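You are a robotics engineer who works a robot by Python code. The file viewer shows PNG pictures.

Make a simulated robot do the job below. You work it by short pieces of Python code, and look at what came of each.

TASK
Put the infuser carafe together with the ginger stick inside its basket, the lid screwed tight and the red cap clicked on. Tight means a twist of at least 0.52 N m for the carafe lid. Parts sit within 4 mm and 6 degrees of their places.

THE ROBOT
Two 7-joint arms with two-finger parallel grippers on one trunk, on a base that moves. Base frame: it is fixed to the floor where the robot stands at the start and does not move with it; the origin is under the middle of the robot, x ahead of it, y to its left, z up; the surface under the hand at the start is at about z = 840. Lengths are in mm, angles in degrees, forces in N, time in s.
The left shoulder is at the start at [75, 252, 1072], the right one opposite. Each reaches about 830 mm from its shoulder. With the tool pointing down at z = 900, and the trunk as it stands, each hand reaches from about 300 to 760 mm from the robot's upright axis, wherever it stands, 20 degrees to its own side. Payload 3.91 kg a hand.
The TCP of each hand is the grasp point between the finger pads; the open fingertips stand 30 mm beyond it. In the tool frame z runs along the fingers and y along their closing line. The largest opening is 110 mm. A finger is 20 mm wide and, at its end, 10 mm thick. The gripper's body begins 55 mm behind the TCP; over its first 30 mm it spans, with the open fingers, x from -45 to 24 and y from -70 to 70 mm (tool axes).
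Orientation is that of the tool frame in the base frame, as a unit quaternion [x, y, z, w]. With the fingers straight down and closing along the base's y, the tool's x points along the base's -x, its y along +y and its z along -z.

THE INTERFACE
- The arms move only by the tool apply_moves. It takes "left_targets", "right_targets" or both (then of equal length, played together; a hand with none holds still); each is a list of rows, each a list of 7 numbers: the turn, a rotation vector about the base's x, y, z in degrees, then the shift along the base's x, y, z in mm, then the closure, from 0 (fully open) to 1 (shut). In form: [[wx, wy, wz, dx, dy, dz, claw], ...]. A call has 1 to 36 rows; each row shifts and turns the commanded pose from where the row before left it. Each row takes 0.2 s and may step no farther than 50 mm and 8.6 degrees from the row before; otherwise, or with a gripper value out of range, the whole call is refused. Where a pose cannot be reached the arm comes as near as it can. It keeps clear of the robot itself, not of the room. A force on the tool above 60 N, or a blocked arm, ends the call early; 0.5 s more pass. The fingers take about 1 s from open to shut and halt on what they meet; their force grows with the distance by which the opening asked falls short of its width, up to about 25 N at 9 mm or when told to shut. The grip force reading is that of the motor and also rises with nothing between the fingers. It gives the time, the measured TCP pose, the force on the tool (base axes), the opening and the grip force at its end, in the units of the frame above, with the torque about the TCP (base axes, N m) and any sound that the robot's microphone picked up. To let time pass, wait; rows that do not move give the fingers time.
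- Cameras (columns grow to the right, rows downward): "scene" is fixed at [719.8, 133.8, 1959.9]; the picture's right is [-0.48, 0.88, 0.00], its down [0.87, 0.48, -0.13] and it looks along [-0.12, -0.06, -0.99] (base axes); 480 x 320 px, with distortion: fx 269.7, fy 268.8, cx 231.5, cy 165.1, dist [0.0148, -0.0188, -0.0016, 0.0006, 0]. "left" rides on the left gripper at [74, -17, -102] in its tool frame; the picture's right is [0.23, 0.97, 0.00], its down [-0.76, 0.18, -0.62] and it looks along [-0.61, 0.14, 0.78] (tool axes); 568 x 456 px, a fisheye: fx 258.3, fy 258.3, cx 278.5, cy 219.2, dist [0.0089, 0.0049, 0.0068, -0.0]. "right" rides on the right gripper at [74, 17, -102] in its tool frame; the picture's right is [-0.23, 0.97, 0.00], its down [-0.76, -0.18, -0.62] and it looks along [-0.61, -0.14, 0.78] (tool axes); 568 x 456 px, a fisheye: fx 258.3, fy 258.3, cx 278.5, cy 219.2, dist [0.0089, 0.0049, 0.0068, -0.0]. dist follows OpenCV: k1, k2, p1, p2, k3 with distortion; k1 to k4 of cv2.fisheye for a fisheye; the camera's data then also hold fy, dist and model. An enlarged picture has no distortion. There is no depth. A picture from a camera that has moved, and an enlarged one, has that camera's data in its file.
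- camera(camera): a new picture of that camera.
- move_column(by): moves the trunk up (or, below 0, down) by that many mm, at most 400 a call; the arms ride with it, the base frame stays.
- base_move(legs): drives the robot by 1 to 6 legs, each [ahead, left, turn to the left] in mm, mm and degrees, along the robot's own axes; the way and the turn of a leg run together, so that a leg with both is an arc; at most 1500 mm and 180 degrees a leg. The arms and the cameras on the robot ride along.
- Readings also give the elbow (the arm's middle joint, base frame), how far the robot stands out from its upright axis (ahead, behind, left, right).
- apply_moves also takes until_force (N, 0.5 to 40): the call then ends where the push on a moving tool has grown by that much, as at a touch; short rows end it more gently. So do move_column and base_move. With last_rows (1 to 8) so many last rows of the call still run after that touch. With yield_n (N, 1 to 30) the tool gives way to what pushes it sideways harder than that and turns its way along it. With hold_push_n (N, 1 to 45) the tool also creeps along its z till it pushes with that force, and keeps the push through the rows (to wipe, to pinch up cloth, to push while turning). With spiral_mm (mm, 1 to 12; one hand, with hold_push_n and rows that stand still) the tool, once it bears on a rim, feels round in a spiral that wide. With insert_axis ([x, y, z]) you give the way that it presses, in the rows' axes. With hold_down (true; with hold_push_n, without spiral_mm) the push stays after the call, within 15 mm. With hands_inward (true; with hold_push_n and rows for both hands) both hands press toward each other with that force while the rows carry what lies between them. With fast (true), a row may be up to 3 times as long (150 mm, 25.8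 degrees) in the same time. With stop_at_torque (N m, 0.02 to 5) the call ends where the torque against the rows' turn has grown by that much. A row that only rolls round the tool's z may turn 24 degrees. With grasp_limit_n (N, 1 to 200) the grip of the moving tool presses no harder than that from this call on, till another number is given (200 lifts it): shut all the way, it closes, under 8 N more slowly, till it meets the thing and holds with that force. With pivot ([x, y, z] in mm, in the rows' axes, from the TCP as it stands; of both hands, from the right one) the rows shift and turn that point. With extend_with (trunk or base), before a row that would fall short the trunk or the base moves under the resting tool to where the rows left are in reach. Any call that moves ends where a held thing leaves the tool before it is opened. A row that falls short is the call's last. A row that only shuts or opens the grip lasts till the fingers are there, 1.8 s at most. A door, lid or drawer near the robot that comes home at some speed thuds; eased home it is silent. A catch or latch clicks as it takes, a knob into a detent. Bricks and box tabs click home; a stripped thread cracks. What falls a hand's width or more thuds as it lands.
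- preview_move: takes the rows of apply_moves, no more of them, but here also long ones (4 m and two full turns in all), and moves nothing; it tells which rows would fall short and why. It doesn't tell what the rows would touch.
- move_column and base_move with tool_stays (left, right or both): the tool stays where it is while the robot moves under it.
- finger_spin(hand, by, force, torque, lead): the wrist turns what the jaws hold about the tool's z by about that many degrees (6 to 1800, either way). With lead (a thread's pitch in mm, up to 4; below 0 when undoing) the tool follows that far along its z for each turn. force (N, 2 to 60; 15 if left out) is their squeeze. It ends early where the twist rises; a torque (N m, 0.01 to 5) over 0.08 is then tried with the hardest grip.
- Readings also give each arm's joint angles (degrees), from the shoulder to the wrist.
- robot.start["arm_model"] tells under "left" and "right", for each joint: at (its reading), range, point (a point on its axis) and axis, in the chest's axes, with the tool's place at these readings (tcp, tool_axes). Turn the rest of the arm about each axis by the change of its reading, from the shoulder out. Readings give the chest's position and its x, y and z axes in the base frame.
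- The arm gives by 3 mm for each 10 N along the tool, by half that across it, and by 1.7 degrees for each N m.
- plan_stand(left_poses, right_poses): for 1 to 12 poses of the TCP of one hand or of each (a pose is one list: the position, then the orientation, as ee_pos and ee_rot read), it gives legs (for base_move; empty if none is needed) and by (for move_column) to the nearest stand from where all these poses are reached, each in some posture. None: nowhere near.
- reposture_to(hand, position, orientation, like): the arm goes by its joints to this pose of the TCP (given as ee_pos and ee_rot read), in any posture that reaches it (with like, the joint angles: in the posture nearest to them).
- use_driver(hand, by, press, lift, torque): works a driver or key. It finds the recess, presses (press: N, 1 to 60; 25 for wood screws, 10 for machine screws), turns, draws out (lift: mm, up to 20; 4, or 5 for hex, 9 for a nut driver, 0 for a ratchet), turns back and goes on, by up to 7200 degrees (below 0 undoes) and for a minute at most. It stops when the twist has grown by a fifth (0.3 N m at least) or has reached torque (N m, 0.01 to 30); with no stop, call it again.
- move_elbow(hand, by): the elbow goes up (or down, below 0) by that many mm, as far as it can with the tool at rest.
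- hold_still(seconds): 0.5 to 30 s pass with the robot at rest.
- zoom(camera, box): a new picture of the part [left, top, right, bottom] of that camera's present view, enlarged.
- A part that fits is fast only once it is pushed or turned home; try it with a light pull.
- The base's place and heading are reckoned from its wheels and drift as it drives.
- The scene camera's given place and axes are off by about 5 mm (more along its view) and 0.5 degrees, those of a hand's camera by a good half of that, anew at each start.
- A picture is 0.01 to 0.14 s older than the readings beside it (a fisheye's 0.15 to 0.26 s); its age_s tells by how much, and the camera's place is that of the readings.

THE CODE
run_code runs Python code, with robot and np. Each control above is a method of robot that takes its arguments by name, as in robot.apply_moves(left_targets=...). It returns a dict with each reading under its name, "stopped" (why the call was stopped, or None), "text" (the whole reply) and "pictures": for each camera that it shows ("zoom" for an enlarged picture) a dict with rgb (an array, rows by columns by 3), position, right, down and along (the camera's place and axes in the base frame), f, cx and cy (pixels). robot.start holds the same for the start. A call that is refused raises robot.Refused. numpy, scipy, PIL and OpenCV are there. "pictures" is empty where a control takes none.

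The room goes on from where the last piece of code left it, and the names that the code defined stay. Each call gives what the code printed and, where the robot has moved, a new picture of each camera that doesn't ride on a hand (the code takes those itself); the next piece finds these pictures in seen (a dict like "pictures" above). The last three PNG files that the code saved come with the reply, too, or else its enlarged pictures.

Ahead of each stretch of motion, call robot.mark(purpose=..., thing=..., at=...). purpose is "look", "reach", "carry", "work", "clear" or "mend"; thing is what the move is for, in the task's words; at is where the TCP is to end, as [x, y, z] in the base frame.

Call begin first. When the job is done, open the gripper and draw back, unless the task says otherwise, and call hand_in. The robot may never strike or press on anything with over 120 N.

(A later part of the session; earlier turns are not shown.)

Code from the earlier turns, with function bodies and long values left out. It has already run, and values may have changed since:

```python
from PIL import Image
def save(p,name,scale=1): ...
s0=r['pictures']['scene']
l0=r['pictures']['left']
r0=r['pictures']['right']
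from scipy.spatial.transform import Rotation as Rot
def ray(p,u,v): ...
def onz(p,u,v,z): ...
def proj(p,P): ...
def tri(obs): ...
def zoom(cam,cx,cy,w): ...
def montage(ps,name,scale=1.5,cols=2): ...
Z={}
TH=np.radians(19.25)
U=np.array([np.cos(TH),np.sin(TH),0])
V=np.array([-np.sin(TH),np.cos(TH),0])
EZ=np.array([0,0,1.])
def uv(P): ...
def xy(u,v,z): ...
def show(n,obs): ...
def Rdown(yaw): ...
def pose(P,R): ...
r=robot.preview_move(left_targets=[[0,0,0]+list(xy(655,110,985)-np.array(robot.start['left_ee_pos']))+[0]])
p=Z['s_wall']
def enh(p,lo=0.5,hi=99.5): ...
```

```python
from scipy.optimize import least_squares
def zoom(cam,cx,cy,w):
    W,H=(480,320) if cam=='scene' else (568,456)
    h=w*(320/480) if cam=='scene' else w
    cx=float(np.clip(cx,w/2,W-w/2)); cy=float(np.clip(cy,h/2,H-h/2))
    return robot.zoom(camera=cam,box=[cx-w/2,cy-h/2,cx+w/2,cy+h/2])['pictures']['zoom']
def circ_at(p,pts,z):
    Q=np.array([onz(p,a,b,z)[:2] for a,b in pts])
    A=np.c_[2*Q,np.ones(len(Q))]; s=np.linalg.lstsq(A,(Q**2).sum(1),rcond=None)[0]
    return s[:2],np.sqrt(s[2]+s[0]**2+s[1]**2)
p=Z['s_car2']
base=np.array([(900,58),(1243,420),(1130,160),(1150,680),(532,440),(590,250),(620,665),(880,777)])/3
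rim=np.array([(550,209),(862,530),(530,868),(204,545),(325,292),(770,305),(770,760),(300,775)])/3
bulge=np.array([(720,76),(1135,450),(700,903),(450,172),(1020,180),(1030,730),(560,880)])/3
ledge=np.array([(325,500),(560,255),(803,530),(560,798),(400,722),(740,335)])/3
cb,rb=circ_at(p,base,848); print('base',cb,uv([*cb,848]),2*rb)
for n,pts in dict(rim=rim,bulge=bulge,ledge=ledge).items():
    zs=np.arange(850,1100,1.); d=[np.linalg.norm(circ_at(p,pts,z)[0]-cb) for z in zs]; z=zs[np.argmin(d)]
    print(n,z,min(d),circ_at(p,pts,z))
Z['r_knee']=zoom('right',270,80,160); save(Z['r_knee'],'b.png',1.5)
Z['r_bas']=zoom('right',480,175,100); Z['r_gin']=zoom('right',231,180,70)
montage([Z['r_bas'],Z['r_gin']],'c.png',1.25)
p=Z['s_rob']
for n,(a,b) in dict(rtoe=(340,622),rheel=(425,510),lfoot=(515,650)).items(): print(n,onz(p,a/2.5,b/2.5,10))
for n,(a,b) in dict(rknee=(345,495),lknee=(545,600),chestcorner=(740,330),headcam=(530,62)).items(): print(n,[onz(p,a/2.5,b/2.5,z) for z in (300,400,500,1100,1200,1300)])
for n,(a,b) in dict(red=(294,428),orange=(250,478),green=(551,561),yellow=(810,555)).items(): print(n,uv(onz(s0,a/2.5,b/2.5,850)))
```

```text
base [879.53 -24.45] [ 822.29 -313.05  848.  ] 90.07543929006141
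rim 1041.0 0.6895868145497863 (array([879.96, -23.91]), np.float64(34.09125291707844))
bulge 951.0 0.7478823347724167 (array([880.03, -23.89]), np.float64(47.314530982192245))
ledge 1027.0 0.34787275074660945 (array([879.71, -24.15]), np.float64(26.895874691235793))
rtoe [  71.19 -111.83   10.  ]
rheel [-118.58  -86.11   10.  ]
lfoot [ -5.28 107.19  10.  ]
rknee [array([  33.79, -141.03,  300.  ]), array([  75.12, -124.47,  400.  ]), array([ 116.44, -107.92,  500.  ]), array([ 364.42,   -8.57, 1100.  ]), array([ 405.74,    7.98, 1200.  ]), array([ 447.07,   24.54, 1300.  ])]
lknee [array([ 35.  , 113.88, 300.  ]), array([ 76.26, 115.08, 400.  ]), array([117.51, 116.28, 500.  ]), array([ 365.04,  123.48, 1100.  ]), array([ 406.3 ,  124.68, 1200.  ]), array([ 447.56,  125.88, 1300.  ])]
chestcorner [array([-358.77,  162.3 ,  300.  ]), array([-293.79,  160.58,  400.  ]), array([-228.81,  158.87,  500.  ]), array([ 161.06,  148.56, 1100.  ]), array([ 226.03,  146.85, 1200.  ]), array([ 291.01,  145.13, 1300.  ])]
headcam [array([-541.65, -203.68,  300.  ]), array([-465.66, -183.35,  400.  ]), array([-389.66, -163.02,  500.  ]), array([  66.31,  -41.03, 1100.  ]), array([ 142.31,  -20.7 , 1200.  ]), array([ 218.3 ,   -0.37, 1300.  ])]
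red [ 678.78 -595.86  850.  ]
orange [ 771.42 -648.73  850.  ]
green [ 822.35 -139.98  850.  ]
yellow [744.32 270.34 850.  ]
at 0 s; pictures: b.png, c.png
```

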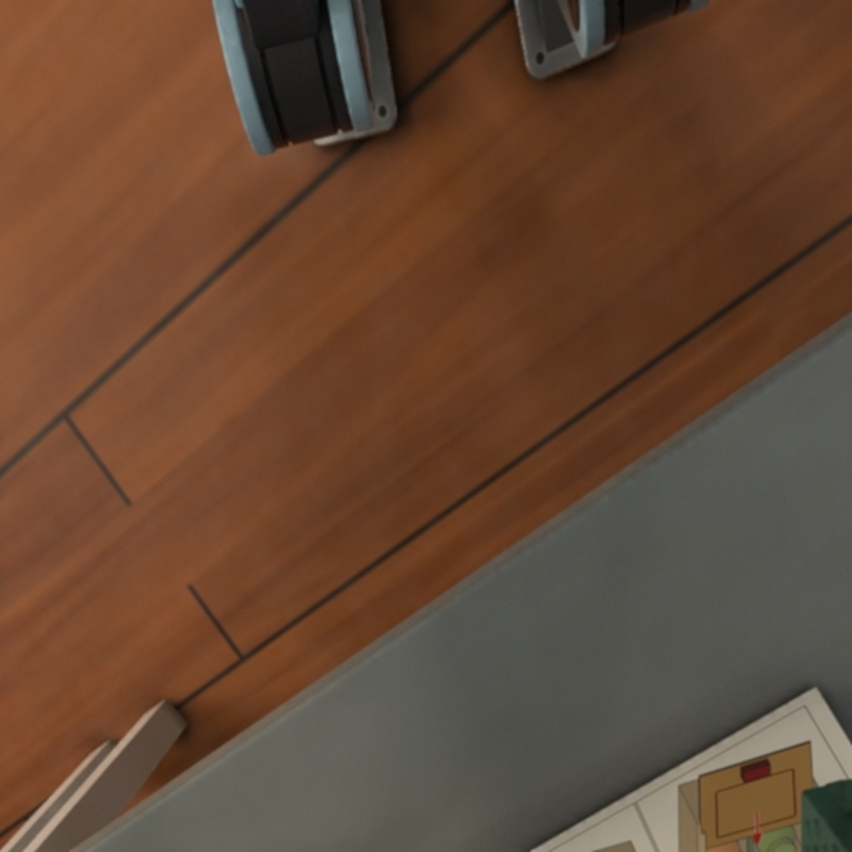

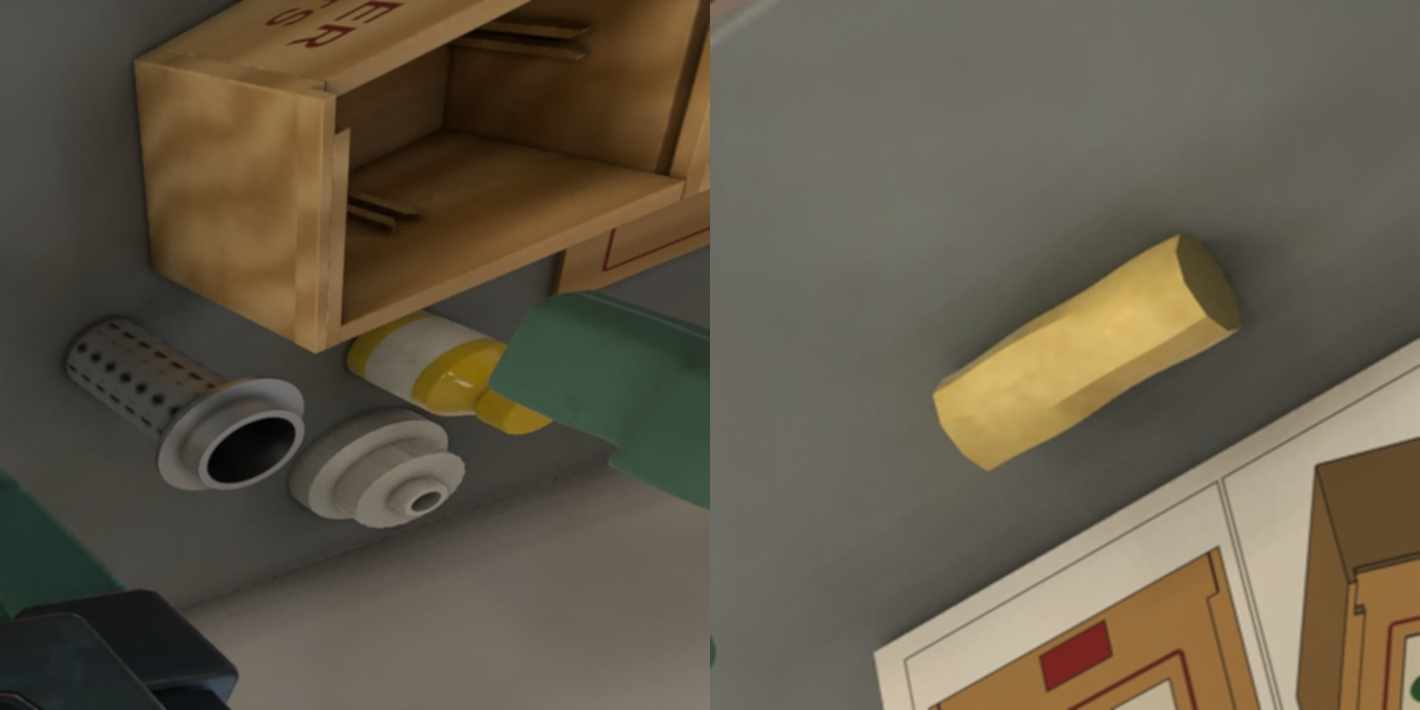

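```python
Z['l_sign']=zoom('left',180,140,95); Z['r_sign']=zoom('right',345,150,95); Z['s_sign2']=zoom('scene',243,152,60)
Z['l_crate']=zoom('left',365,150,120); Z['s_crate']=zoom('scene',325,170,75); Z['r_crate']=zoom('right',490,115,110)
montage([Z['l_sign'],Z['r_sign'],Z['s_sign2']],'a.png',1.25)
montage([Z['l_crate'],Z['r_crate'],Z['s_crate']],'b.png',1.25)
Z['l_card']=zoom('left',480,150,120); Z['s_card']=zoom('scene',395,190,90); Z['l_tl']=zoom('left',50,235,95); Z['s_tl']=zoom('scene',150,148,60)
montage([Z['l_card'],Z['l_tl'],Z['s_card'],Z['s_tl']],'c.png',1.25)
```

```text
at 0 s; pictures: a.png, b.png, c.png
```

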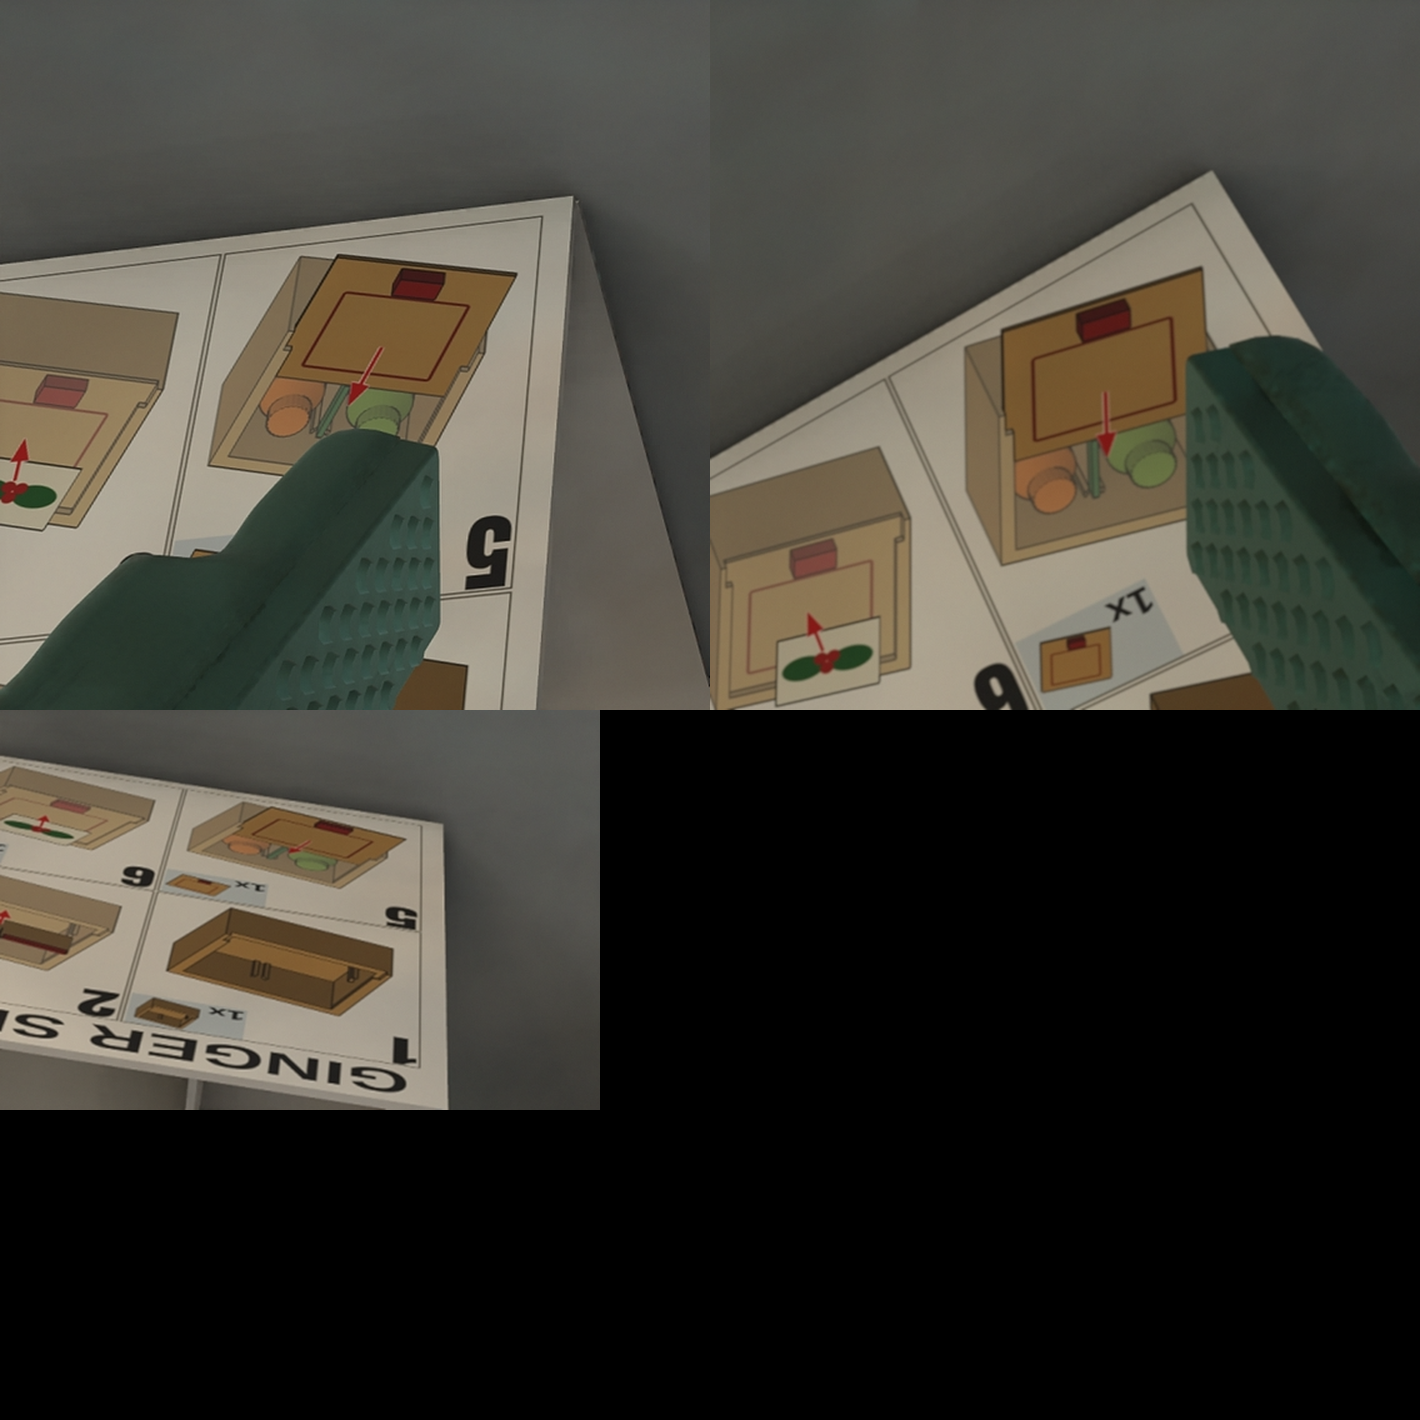

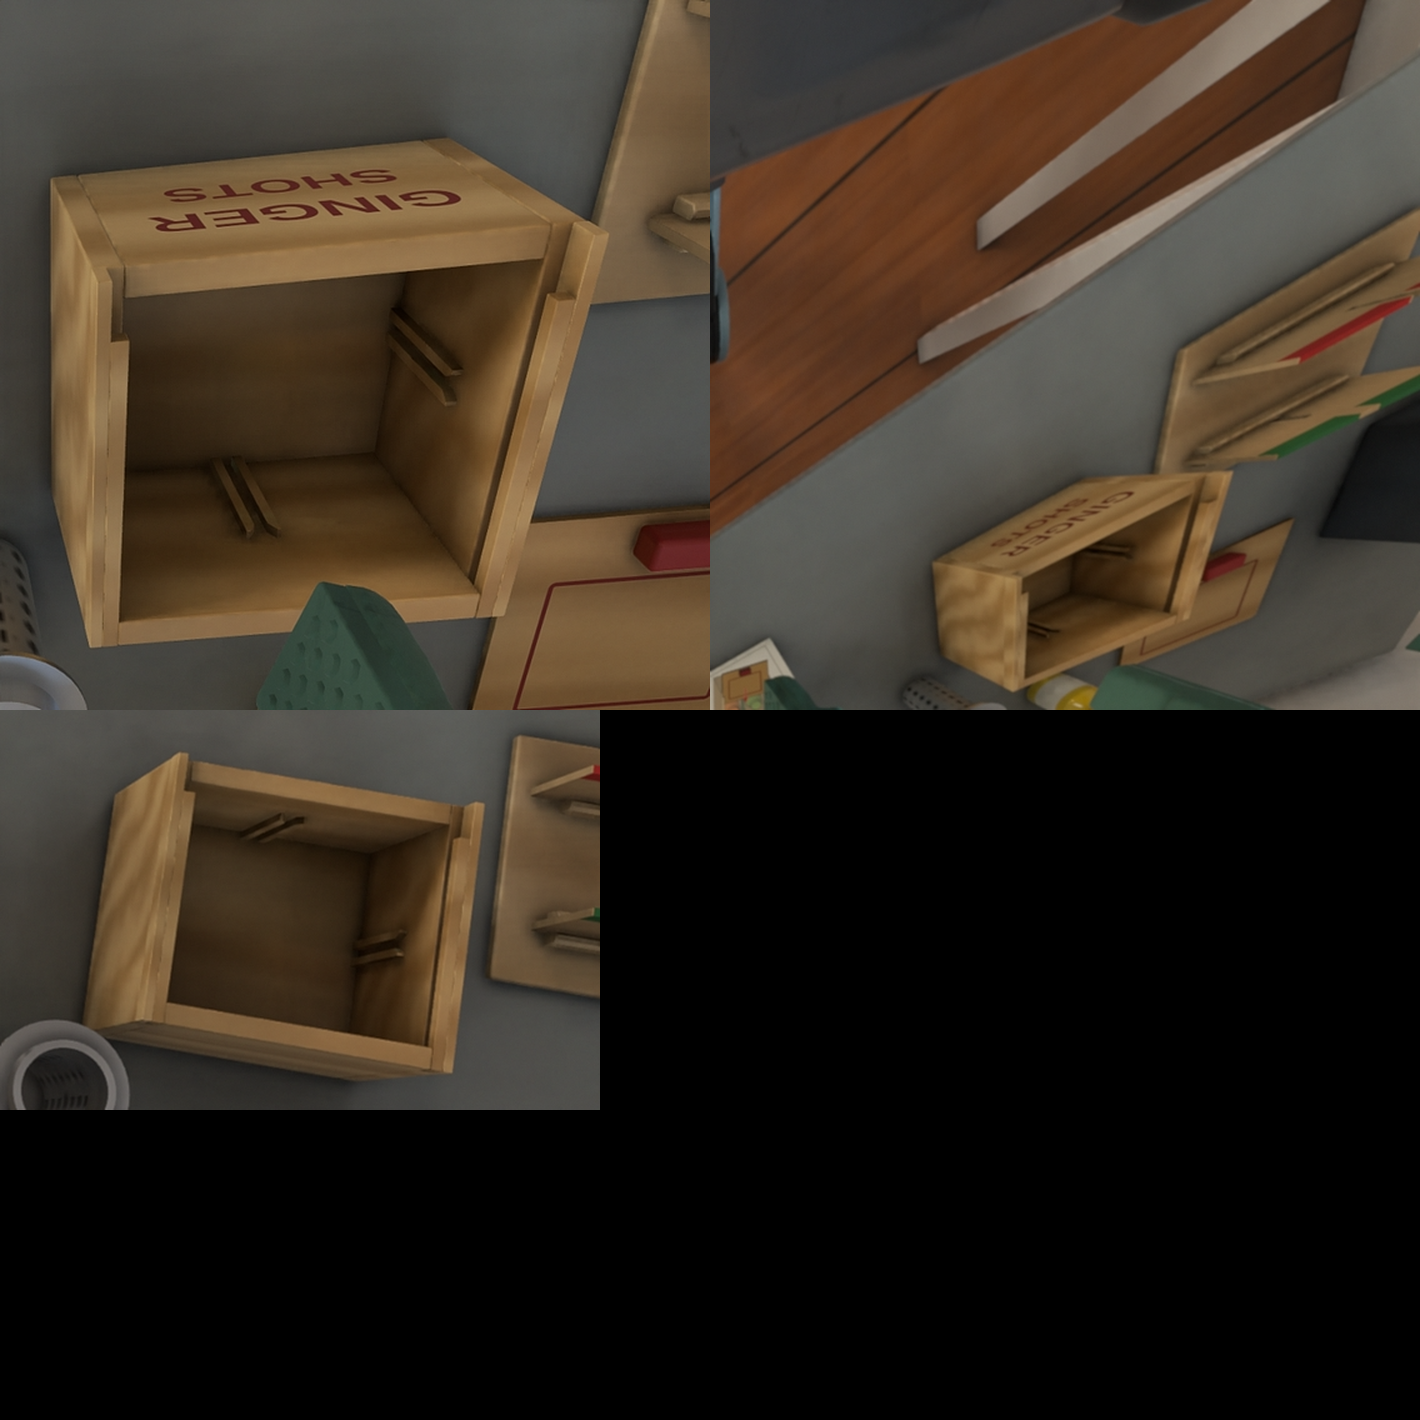

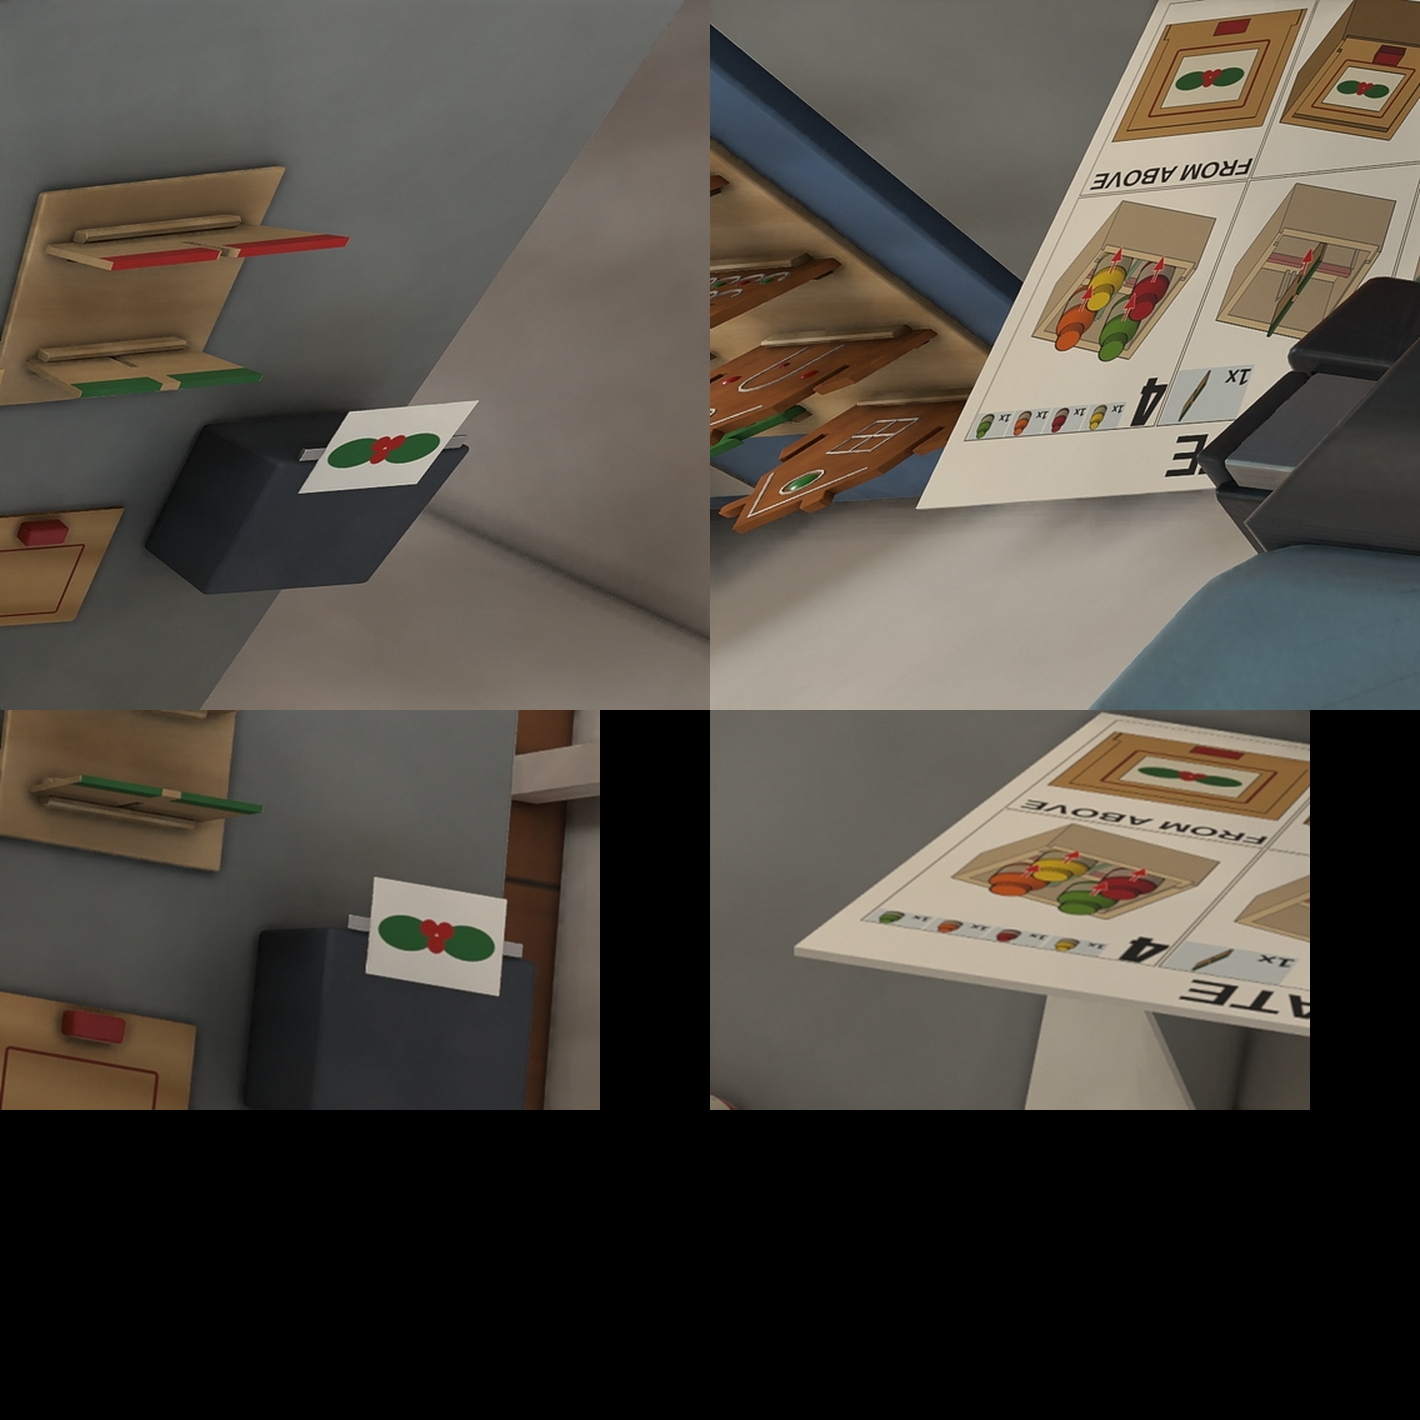

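```python
# observations: name -> list of (pic key, u, v)
OBS={}
def ob(n,k,u,v,s=1,ox=0,oy=0): OBS.setdefault(n,[]); OBS[n]=[o for o in OBS[n] if o[0]!=k]+[(k,(u-ox+0.5)/s-0.5,(v-oy+0.5)/s-0.5)]
ob('sbl','s_gin',783,795,1.5,720,480); ob('sbl','l_gin',790,984,1,568,568); ob('sbl','r_gin',874,653,1.25,710)
ob('gend','s_gin',1187,739,1.5,720,480); ob('gend','l_gin',967,876,1,568,568); ob('gend','r_gin',1208,282,1.25,710)
ob('btop','s_bas',376,237,1.5); ob('btop','l_bas',287.5,386); ob('btop','r_bas',251,449,1.25)
ob('spout','s_lid',1120,271,1.5,720); ob('spout','l_lid',875,344.5,1,568); ob('spout','r_bas',426,501,1.25)
ob('cr_bl_t','s_bas',492,131,1.5); ob('cr_bl_t','l_bas',396,256); ob('cr_bl_t','r_bas',316,353,1.25)
ob('cr_fl_b','s_crate',114,796,1.25,0,710); ob('cr_fl_b','l_crate',51,178,1.25); ob('cr_fl_b','r_bas',135,61,1.25)
ob('cr_fr_t','s_crate',484,804,1.25,0,710); ob('cr_fr_t','l_crate',608,234,1.25); ob('cr_fr_t','r_crate',1232,472,1.25,710)
ob('cr_br_t','s_crate',452,1073,1.25,0,710); ob('cr_br_t','l_crate',505,615,1.25)
ob('cap','s_cap',361,727,1.5,0,480); ob('cap','l_cap',292,878,1,0,568)
ob('sbase','l_cap',152,593,1,0,568); ob('sbase','s_sign',1043,629,2.5)
ob('red1','s_gin',921,842,1.5,720,480); ob('red1','l_gin',871,1019,1,568,568); ob('red1','r_gin',1076,656,1.25,710)
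ob('sbr','l_sign',573,196,1.25); ob('sbr','r_sign',1213,171,1.25,710); ob('sbr','s_sign2',443,824,1.25,0,710)
ob('lid5','l_sign',517,273,1.25); ob('lid5','r_sign',1202,267,1.25,710); ob('lid5','s_sign2',406,839,1.25,0,710)
ob('holly6','l_sign',12,492,1.25); ob('holly6','r_sign',827,661,1.25,710); ob('holly6','s_sign2',39,830,1.25,0,710)
ob('card','l_card',386,448,1.25); ob('card','s_card',436.5,935,1.25,0,710)
ob('stl','l_tl',917,509,1.25,710); ob('stl','s_tl',794,947,1.25,710,710)
ob('holly7','l_tl',1210,77,1.25,710); ob('holly7','s_tl',1190,776,1.25,710,710)
ob('wl_fr','l_card',124,508,1.25); ob('wl_fr','s_card',196,1025,1.25,0,710); ob('wl_fr','r_crate',1293,519,1.25,710)
ob('rack_fl','l_card',41,194,1.25); ob('rack_fl','s_crate',517,736,1.25,0,710); ob('rack_fl','r_crate',1180,350,1.25,710)
STAND={}   # pic key -> stand index (0 = start)
def camid(k): return {'s':0,'l':1,'r':2}[k[0]]
CAL=np.zeros((3,6)); ODO={0:np.zeros(4)}; ODOC={0:np.zeros(3)}
def corr(k,cal=None,odo=None,p=None,world=True):
    cal=CAL if cal is None else cal; odo=ODO if odo is None else odo
    p=dict(Z[k] if p is None else p); c=cal[camid(k)]
    M=np.stack([p['right'],p['down'],p['along']],1); M=Rot.from_matrix(M).as_matrix()
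    pos=np.array(p['position'])+M@c[3:]; M=M@Rot.from_rotvec(np.radians(c[:3])).as_matrix()
    s=STAND.get(k,0)
    if world and s and camid(k):
        o=odo[s]; Rz=Rot.from_euler('z',o[2],degrees=True).as_matrix(); c0=ODOC[s]
        pos=Rz@(pos-c0)+c0+np.array([o[0],o[1],o[3]]); M=Rz@M
    p['position']=pos; p['right'],p['down'],p['along']=M.T
    return p
def bundle(extra=None,verbose=True):
    global CAL,PTS
    names=[n for n in OBS if len(OBS[n])>1]; st=sorted(s for s in ODO if s)
    X0=np.array([tri([(corr(k),u,v) for k,u,v in OBS[n]])[0] for n in names])
    keys=sorted({k for n in names for k,_,_ in OBS[n]})
    loc={}
    for n in names:
        for k,u,v in OBS[n]:
            p=dict(Z[k]); p['right'],p['down'],p['along']=np.eye(3); loc[n,k]=ray(p,u,v)[1]
    def unpack(x):
        odo={0:np.zeros(4)}; 
        for i,s in enumerate(st): odo[s]=x[18+4*i:22+4*i]
        return x[:18].reshape(3,6),odo,dict(zip(names,x[18+4*len(st):].reshape(-1,3)))
    def res(x,rep=False):
        cal,odo,P=unpack(x); out=[]
        cs={k:corr(k,cal,odo) for k in keys}
        for n in names:
            es=[]
            for k,u,v in OBS[n]:
                p=cs[k]; d=np.stack([p['right'],p['down'],p['along']],1)@loc[n,k]; w=P[n]-p['position']; e=w-d*(w@d)
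                out.append(e/(0.2+0.0004*np.linalg.norm(w))); es.append(round(float(np.linalg.norm(e)),1))
            if rep: print(n,P[n],uv(P[n]),es)
        sig=np.array([[.4]*3+[4,4,8],[.25]*3+[2,2,3],[.25]*3+[2,2,3]])
        out.append((cal/sig).ravel())
        for s in st: out.append(odo[s]/np.array([10,10,1,0.7]))
        if extra: out.append(np.array(extra(P)))
        return np.concatenate(out)
    x0=np.r_[CAL.ravel(),np.array([ODO[s] for s in st]).ravel(),X0.ravel()]
    sol=least_squares(res,x0,loss='soft_l1',f_scale=2)
    CAL,odo,PTS=unpack(sol.x); ODO.update(odo)
    if verbose: res(sol.x,True)
    print(CAL,ODO,sol.cost)
def extra(P): return [(P['sbl'][2]-P['sbr'][2])/0.5,(P['cr_bl_t'][2]-P['cr_fr_t'][2])/0.5,(P['cr_bl_t'][2]-P['cr_br_t'][2])/0.5,(P['sbase'][2]-P['cr_fl_b'][2]-3)/2,(P['wl_fr'][2]-P['cr_fl_b'][2]-3)/2]
bundle(extra)
```

```text
sbl [ 607.43 -284.78  847.92] [ 479.58 -469.12  847.92] [0.1, 0.2, 0.1]
gend [ 523.24 -167.31  854.98] [ 438.83 -330.47  854.98] [0.2, 0.4, 0.3]
btop [592.22 320.12 969.49] [664.65 106.97 969.49] [0.1, 0.2, 0.3]
spout [718.42 512.45 896.47] [847.2  246.94 896.47] [0.2, 0.2, 0.1]
cr_bl_t [545.21 338.24 962.71] [626.24 139.58 962.71] [0.3, 0.1, 0.0]
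cr_fl_b [424.77 297.49 842.93] [499.1  140.82 842.93] [1.0, 0.3, 0.2]
cr_fr_t [379.02 432.97 962.76] [500.58 283.8  962.76] [0.2, 0.1, 0.2]
cr_br_t [499.13 473.91 962.74] [627.47 282.85 962.74] [0.1, 0.0]
cap [726.13 226.09 862.71] [760.07 -25.95 862.71] [0.1, 0.0]
sbase [648.42 174.23 846.11] [669.6  -49.29 846.11] [0.0, 0.0]
red1 [ 602.15 -224.14  874.83] [ 494.59 -410.13  874.83] [0.2, 0.1, 0.0]
sbr [467.79 110.36 847.95] [478.02 -50.04 847.95] [0.1, 0.2, 0.2]
lid5 [486.03 100.45 871.86] [491.97 -65.41 871.86] [0.2, 0.2, 0.2]
holly6 [562.32 -25.94 923.33] [ 522.33 -209.88  923.33] [0.1, 0.1, 0.2]
card [371.32 733.15 918.54] [592.27 569.74 918.54] [0.2, 0.4]
stl [ 748.28 -234.36 1107.44] [ 629.18 -467.96 1107.44] [0.1, 0.2]
holly7 [ 618.84 -218.72  905.18] [ 512.12 -410.52  905.18] [0.1, 0.2]
wl_fr [468.17 667.01 847.65] [661.91 475.37 847.65] [0.1, 0.4, 0.4]
rack_fl [297.75 468.1  844.43] [435.43 343.77 844.43] [0.5, 0.7, 0.4]
[[-0.31 -0.37  0.23 -0.63  2.9   1.81]
 [-0.04 -0.07  0.05 -0.54 -1.1  -0.88]
 [ 0.02 -0.01 -0.15  0.64  0.45 -0.81]] {0: array([0., 0., 0., 0.])} 8.0623365215807
at 0 s; pictures: none, as the robot has not moved
```

```python
from PIL import ImageDraw
from scipy.ndimage import map_coordinates, gaussian_filter
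def ring(c,r,z,n=90,R=None):
    t=np.linspace(0,2*np.pi,n,endpoint=False); return np.c_[c[0]+r*np.cos(t),c[1]+r*np.sin(t),np.full(n,z)]
def overlay(k,curves,scale=2,e=False,p=None):
    p=corr(k) if p is None else p
    im=Image.fromarray(enh(p) if e else np.asarray(p['rgb']).astype(np.uint8)); im=im.resize((int(im.width*scale),int(im.height*scale)),Image.BICUBIC); d=ImageDraw.Draw(im)
    cols=['red','yellow','cyan','magenta','lime','orange','blue','white']
    for i,C in enumerate(curves):
        for q in (proj(p,C)+0.5)*scale-0.5: d.ellipse([q[0]-.7,q[1]-.7,q[0]+.7,q[1]+.7],fill=cols[i%8])
    return np.array(im)
def fitcirc(c,obs,z0,fixc=True):
    # obs: list of (key,[(u,v)..]) ; horizontal circle
    ps={k:corr(k) for k,_ in obs}
    def res(x):
        cc=c if fixc else x[2:]
        return [np.linalg.norm(onz(ps[k],a,b,x[1])[:2]-cc)-x[0] for k,pts in obs for a,b in pts]
    s=least_squares(res,[20,z0]+([] if fixc else list(c))); return s.x,np.abs(s.fun).max()
def S(pts,s=1,ox=0,oy=0): return [((a-ox+.5)/s-.5,(b-oy+.5)/s-.5) for a,b in pts]
cB=PTS['btop'][:2].copy(); cL=PTS['spout'][:2].copy(); cC=PTS['cap'][:2].copy()
print('b inner',fitcirc(cB,[('s_bas',S([(311,237),(441,237),(376,172),(376,302)],1.5)),('l_bas',S([(220,390),(355,383),(287,334),(287,438)]))],970))
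print('b outer',fitcirc(cB,[('s_bas',S([(299,237),(454,237),(376,160),(376,314)],1.5)),('l_bas',S([(208,390),(367,383),(287,324),(287,448)]))],970))
print('b flange',fitcirc(cB,[('s_bas',S([(257,239),(474,239),(365,130),(365,348)],1.5)),('l_bas',S([(174,358),(394,348),(283,266)]))],950))
print('b bottom',fitcirc(cB,[('s_bas',S([(230,245)],1.5)),('l_bas',S([(258,116),(201,168),(318,155)]))],842))
print('l spout out',fitcirc(cL,[('s_lid',S([(1084,271),(1157,271),(1120,235),(1120,307)],1.5,720)),('l_lid',S([(840,348),(911,340),(875,370)],1,568))],896))
print('l knob',fitcirc(cL,[('s_lid',S([(1019,265),(1199,265),(1110,171),(1110,359)],1.5,720)),('l_lid',S([(776,322),(865,256),(860,378),(954,310)],1,568))],880))
print('l skirt top',fitcirc(cL,[('s_lid',S([(965,250),(1202,255),(1085,375),(1080,133)],1.5,720)),('l_lid',S([(731,275),(860,181)],1,568))],860))
print('l skirt bot',fitcirc(cL,[('s_lid',S([(951,240),(1060,125)],1.5,720)),('l_lid',S([(722,240),(850,148),(770,172)],1,568))],842))
print('cap top',fitcirc(cC,[('s_cap',S([(313,727),(409,727),(361,679),(361,775)],1.5,0,480)),('l_cap',S([(238,876),(347,876),(292,917)],1,0,568))],862))
print('cap bot',fitcirc(cC,[('l_cap',S([(298,792),(245,828),(350,828)],1,0,568))],842))
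p=corr('s_car2')
cb,rb=circ_at(p,base,843); print('base',cb,uv([*cb,843]),2*rb)
for n,pts in dict(rim=rim,bulge=bulge,ledge=ledge,rimin=np.array([(240,540),(835,530),(540,236),(535,842)])/3).items():
    zs=np.arange(850,1100,1.); d=[np.linalg.norm(circ_at(p,pts,z)[0]-cb) for z in zs]; z=zs[np.argmin(d)]
    print(n,z,min(d),circ_at(p,pts,z))
p=corr('r_gin')
for a,b in S([(933,396),(942,430),(988,470),(1178,235),(1241,328),(1185,285),(1228,331)],1.25,710): print(uv(onz(p,a,b,855)))
p=corr('s_gin')
for a,b in S([(996,673),(982,726),(985,741),(1190,706),(1181,774),(1178,735)],1.5,720,480): print(uv(onz(p,a,b,855)))
p=corr('s',p=s0)
for n,(u,v) in dict(t1=(97,86),t2=(64,222),t3=(417,286),t4=(428,139)).items(): print(n,uv(onz(p,u,v,842)))
for n,(a,b) in dict(red=(294,428),orange=(250,478),green=(551,561),yellow=(810,555)).items(): print(n,uv(onz(p,a/2.5,b/2.5,850)))
```

```text
b inner (array([ 19.83, 970.32]), np.float64(0.36931627612502993))
b outer (array([ 23.52, 970.63]), np.float64(0.2595577619684235))
b flange (array([ 33.45, 955.37]), np.float64(0.28579552466990066))
b bottom (array([ 21.45, 843.98]), np.float64(0.17598110558008173))
l spout out (array([ 11.4 , 897.22]), np.float64(0.31490450132578474))
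l knob (array([ 29.22, 884.59]), np.float64(0.6933678142630093))
l skirt top (array([ 38.99, 859.79]), np.float64(0.792046949173276))
l skirt bot (array([ 38.92, 842.8 ]), np.float64(0.2604082002355028))
cap top (array([ 15.96, 861.89]), np.float64(0.15574479870168112))
cap bot (array([ 15.89, 842.41]), np.float64(0.20027141809283933))
base [891.36 -28.84] [ 832.02 -321.1   843.  ] 90.53498169681757
rim 1030.0 0.11071474782285828 (array([891.47, -28.81]), np.float64(34.52335243155689))
bulge 943.0 0.45845556541300225 (array([891.59, -28.44]), np.float64(47.70645730025897))
ledge 1016.0 0.2401945008251976 (array([891.29, -29.07]), np.float64(27.235756928396576))
rimin 1029.0 0.2671347686566987 (array([891.49, -28.6 ]), np.float64(31.583975677933623))
[ 427.88 -402.39  855.  ]
[ 436.   -406.69  855.  ]
[ 450.28 -404.74  855.  ]
[ 425.65 -329.    855.  ]
[ 451.85 -331.06  855.  ]
[ 436.33 -335.22  855.  ]
[ 450.88 -334.03  855.  ]
[ 425.95 -401.18  855.  ]
[ 445.65 -402.47  855.  ]
[ 450.82 -400.41  855.  ]
[ 426.88 -331.4   855.  ]
[ 451.59 -330.13  855.  ]
[ 437.89 -333.69  855.  ]
t1 [ 336.65 -773.85  842.  ]
t2 [ 926.46 -777.67  842.  ]
t3 [943.48 652.86 842.  ]
t4 [345.6  652.11 842.  ]
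red [ 687.14 -602.72  850.  ]
orange [ 779.69 -656.35  850.  ]
green [ 832.03 -147.08  850.  ]
yellow [755.31 261.97 850.  ]
at 0 s; pictures: none, as the robot has not moved
```

```python
def stand_of(r,x0=(1.0,-1.6,0.1)):
    if r.get('legs') is None: return None
    x,y,h=x0
    for a,l,t in r['legs']:
        c,s=np.cos(np.radians(h)),np.sin(np.radians(h)); x+=a*c-l*s; y+=a*s+l*c; h+=t
    return uv([x,y,0])[:2],round(h,1),r['by']
import time
for z in (1100,1250,1400):
  for u_ in (800,850,900,950,1000):
    t=time.time()
    r=robot.plan_stand(left_poses=[pose(xy(u_,50,z),Rdown(19))],right_poses=[pose(xy(u_,-450,z),Rdown(19))])
    print(z,u_,stand_of(r) if 'legs' in r else r['text'],round(time.time()-t,1))
```

```text
1100 800 (array([ 283.82, -100.25]), 15.1, 100.0) 0.4
1100 850 (array([ 283.82, -100.25]), 15.1, 100.0) 0.4
1100 900 (array([ 283.82, -100.25]), 15.1, 100.0) 0.4
1100 950 None 0.4
1100 1000 None 0.3
1250 800 (array([ 283.82, -100.25]), 15.1, 100.0) 0.3
1250 850 (array([ 283.82, -100.25]), 15.1, 100.0) 0.4
1250 900 None 0.3
1250 950 None 0.3
1250 1000 None 0.4
1400 800 None 0.3
1400 850 None 0.2
1400 900 None 0.2
1400 950 None 0.2
1400 1000 None 0.3
at 0 s; pictures: scene
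```

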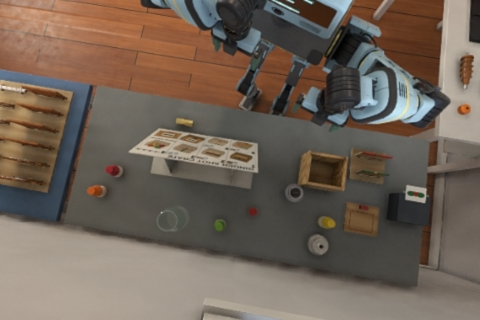

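```python
rng=np.random.default_rng(0); found={}
t=time.time()
while time.time()-t<40:
    u_=rng.uniform(820,1050); v_=rng.uniform(-400,100); z=rng.uniform(900,1350); du=rng.uniform(-80,80)
    r=robot.plan_stand(left_poses=[pose(xy(u_+du,v_+250,z),Rdown(19))],right_poses=[pose(xy(u_-du,v_-250,z),Rdown(19))])
    s=stand_of(r)
    if s is not None: found.setdefault((s[1],s[2]),set()).add((round(s[0][0]),round(s[0][1])))
for k in sorted(found): print(k,sorted(found[k])[::-1])
```

```text
(0.1, 100.0) [(238, -5)]
(15.1, 0.0) [(262, 66)]
(15.1, 100.0) [(1380, 313), (287, 137), (284, -100), (281, -337)]
(30.1, 100.0) [(1380, 313), (262, 66)]
at 0 s; pictures: scene
```

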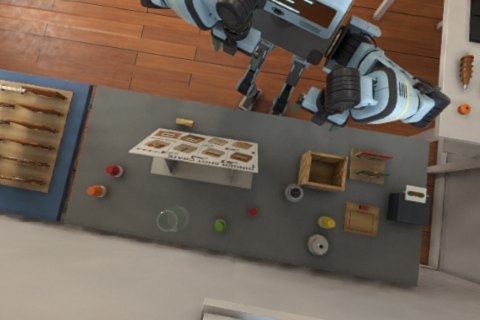

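```python
AM={h:{k:np.array(v,float) for k,v in robot.start['arm_model'][h].items()} for h in ('left','right')}
def rodr(a,t):
    a=a/np.linalg.norm(a); K=np.array([[0,-a[2],a[1]],[a[2],0,-a[0]],[-a[1],a[0],0]]); return np.eye(3)+np.sin(t)*K+(1-np.cos(t))*K@K
def fk(h,q,ch):
    m=AM[h]; R=ch[1].copy(); t=ch[0].copy(); pts=[];axs=[];Rs=[]
    for i in range(7):
        p=m['point'][i]; pts.append(R@p+t); axs.append(R@m['axis'][i])
        Ri=rodr(m['axis'][i],np.radians(q[i]-m['at'][i])); t=t+R@(p-Ri@p); R=R@Ri; Rs.append(R)
    return R@m['tcp']+t,R@m['tool_axes'].T,np.array(pts),np.array(axs)
def chest(r): return np.array(r['chest position'],float),np.array(r['chest axes'],float).T
last=robot.start
for h in AM:
    P,R,pts,ax=fk(h,last[h+'_joint angles'],chest(last)); print(P,R,pts,last[h+'_elbow'],np.linalg.norm(pts[3]-pts[1]),np.linalg.norm(pts[5]-pts[3]),np.linalg.norm(P-pts[5]))
Z['s_larm']=zoom('scene',370,75,190); Z['s_rarm']=zoom('scene',210,50,150)
for k,h,f in (('s_larm','left','a.png'),('s_rarm','right','b.png')):
    P,R,pts,ax=fk(h,last[h+'_joint angles'],chest(last)); p=corr(k)
    cs=[]
    for c in [pts[1],(pts[1]+pts[3])/2,pts[3],pts[4],(pts[4]+pts[5])/2,pts[5],pts[6]]:
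        d=c-p['position']; d/=np.linalg.norm(d); a=np.cross(d,[0,1,0]); a/=np.linalg.norm(a); b=np.cross(d,a); t=np.linspace(0,6.283,80)[:,None]
        cs.append(np.r_[c[None],c+60*(a*np.cos(t)+b*np.sin(t))])
    Image.fromarray(overlay(k,cs,2.5)).save(f)
```

```text
[ 406.77  228.96 1212.39] [[-1. -0. -0.]
 [-0.  1. -0.]
 [ 0. -0. -1.]] [[  74.93  181.5  1072.31]
 [  74.93  251.5  1072.31]
 [ 127.09  320.26 1122.57]
 [ 263.08  458.86 1254.69]
 [ 320.95  397.39 1313.41]
 [ 406.87  229.08 1402.43]
 [ 406.82  229.06 1347.39]] [264.8, 458.0, 1252.2] 334.1557275291615 308.71530911095715 190.03615259373234
[ 361.22  -53.77 1246.72] [[-1.  0.  0.]
 [ 0.  1. -0.]
 [-0. -0. -1.]] [[  74.93 -182.5  1072.31]
 [  74.93 -252.5  1072.31]
 [ 148.42 -281.38 1133.47]
 [ 320.61 -321.24 1288.16]
 [ 348.49 -242.34 1347.78]
 [ 361.03  -53.74 1436.69]
 [ 361.13  -53.68 1381.69]] [319.3, -320.3, 1286.1] 334.1755398830855 308.63607822211424 189.97028215526913
at 0 s; pictures: a.png, b.png
```

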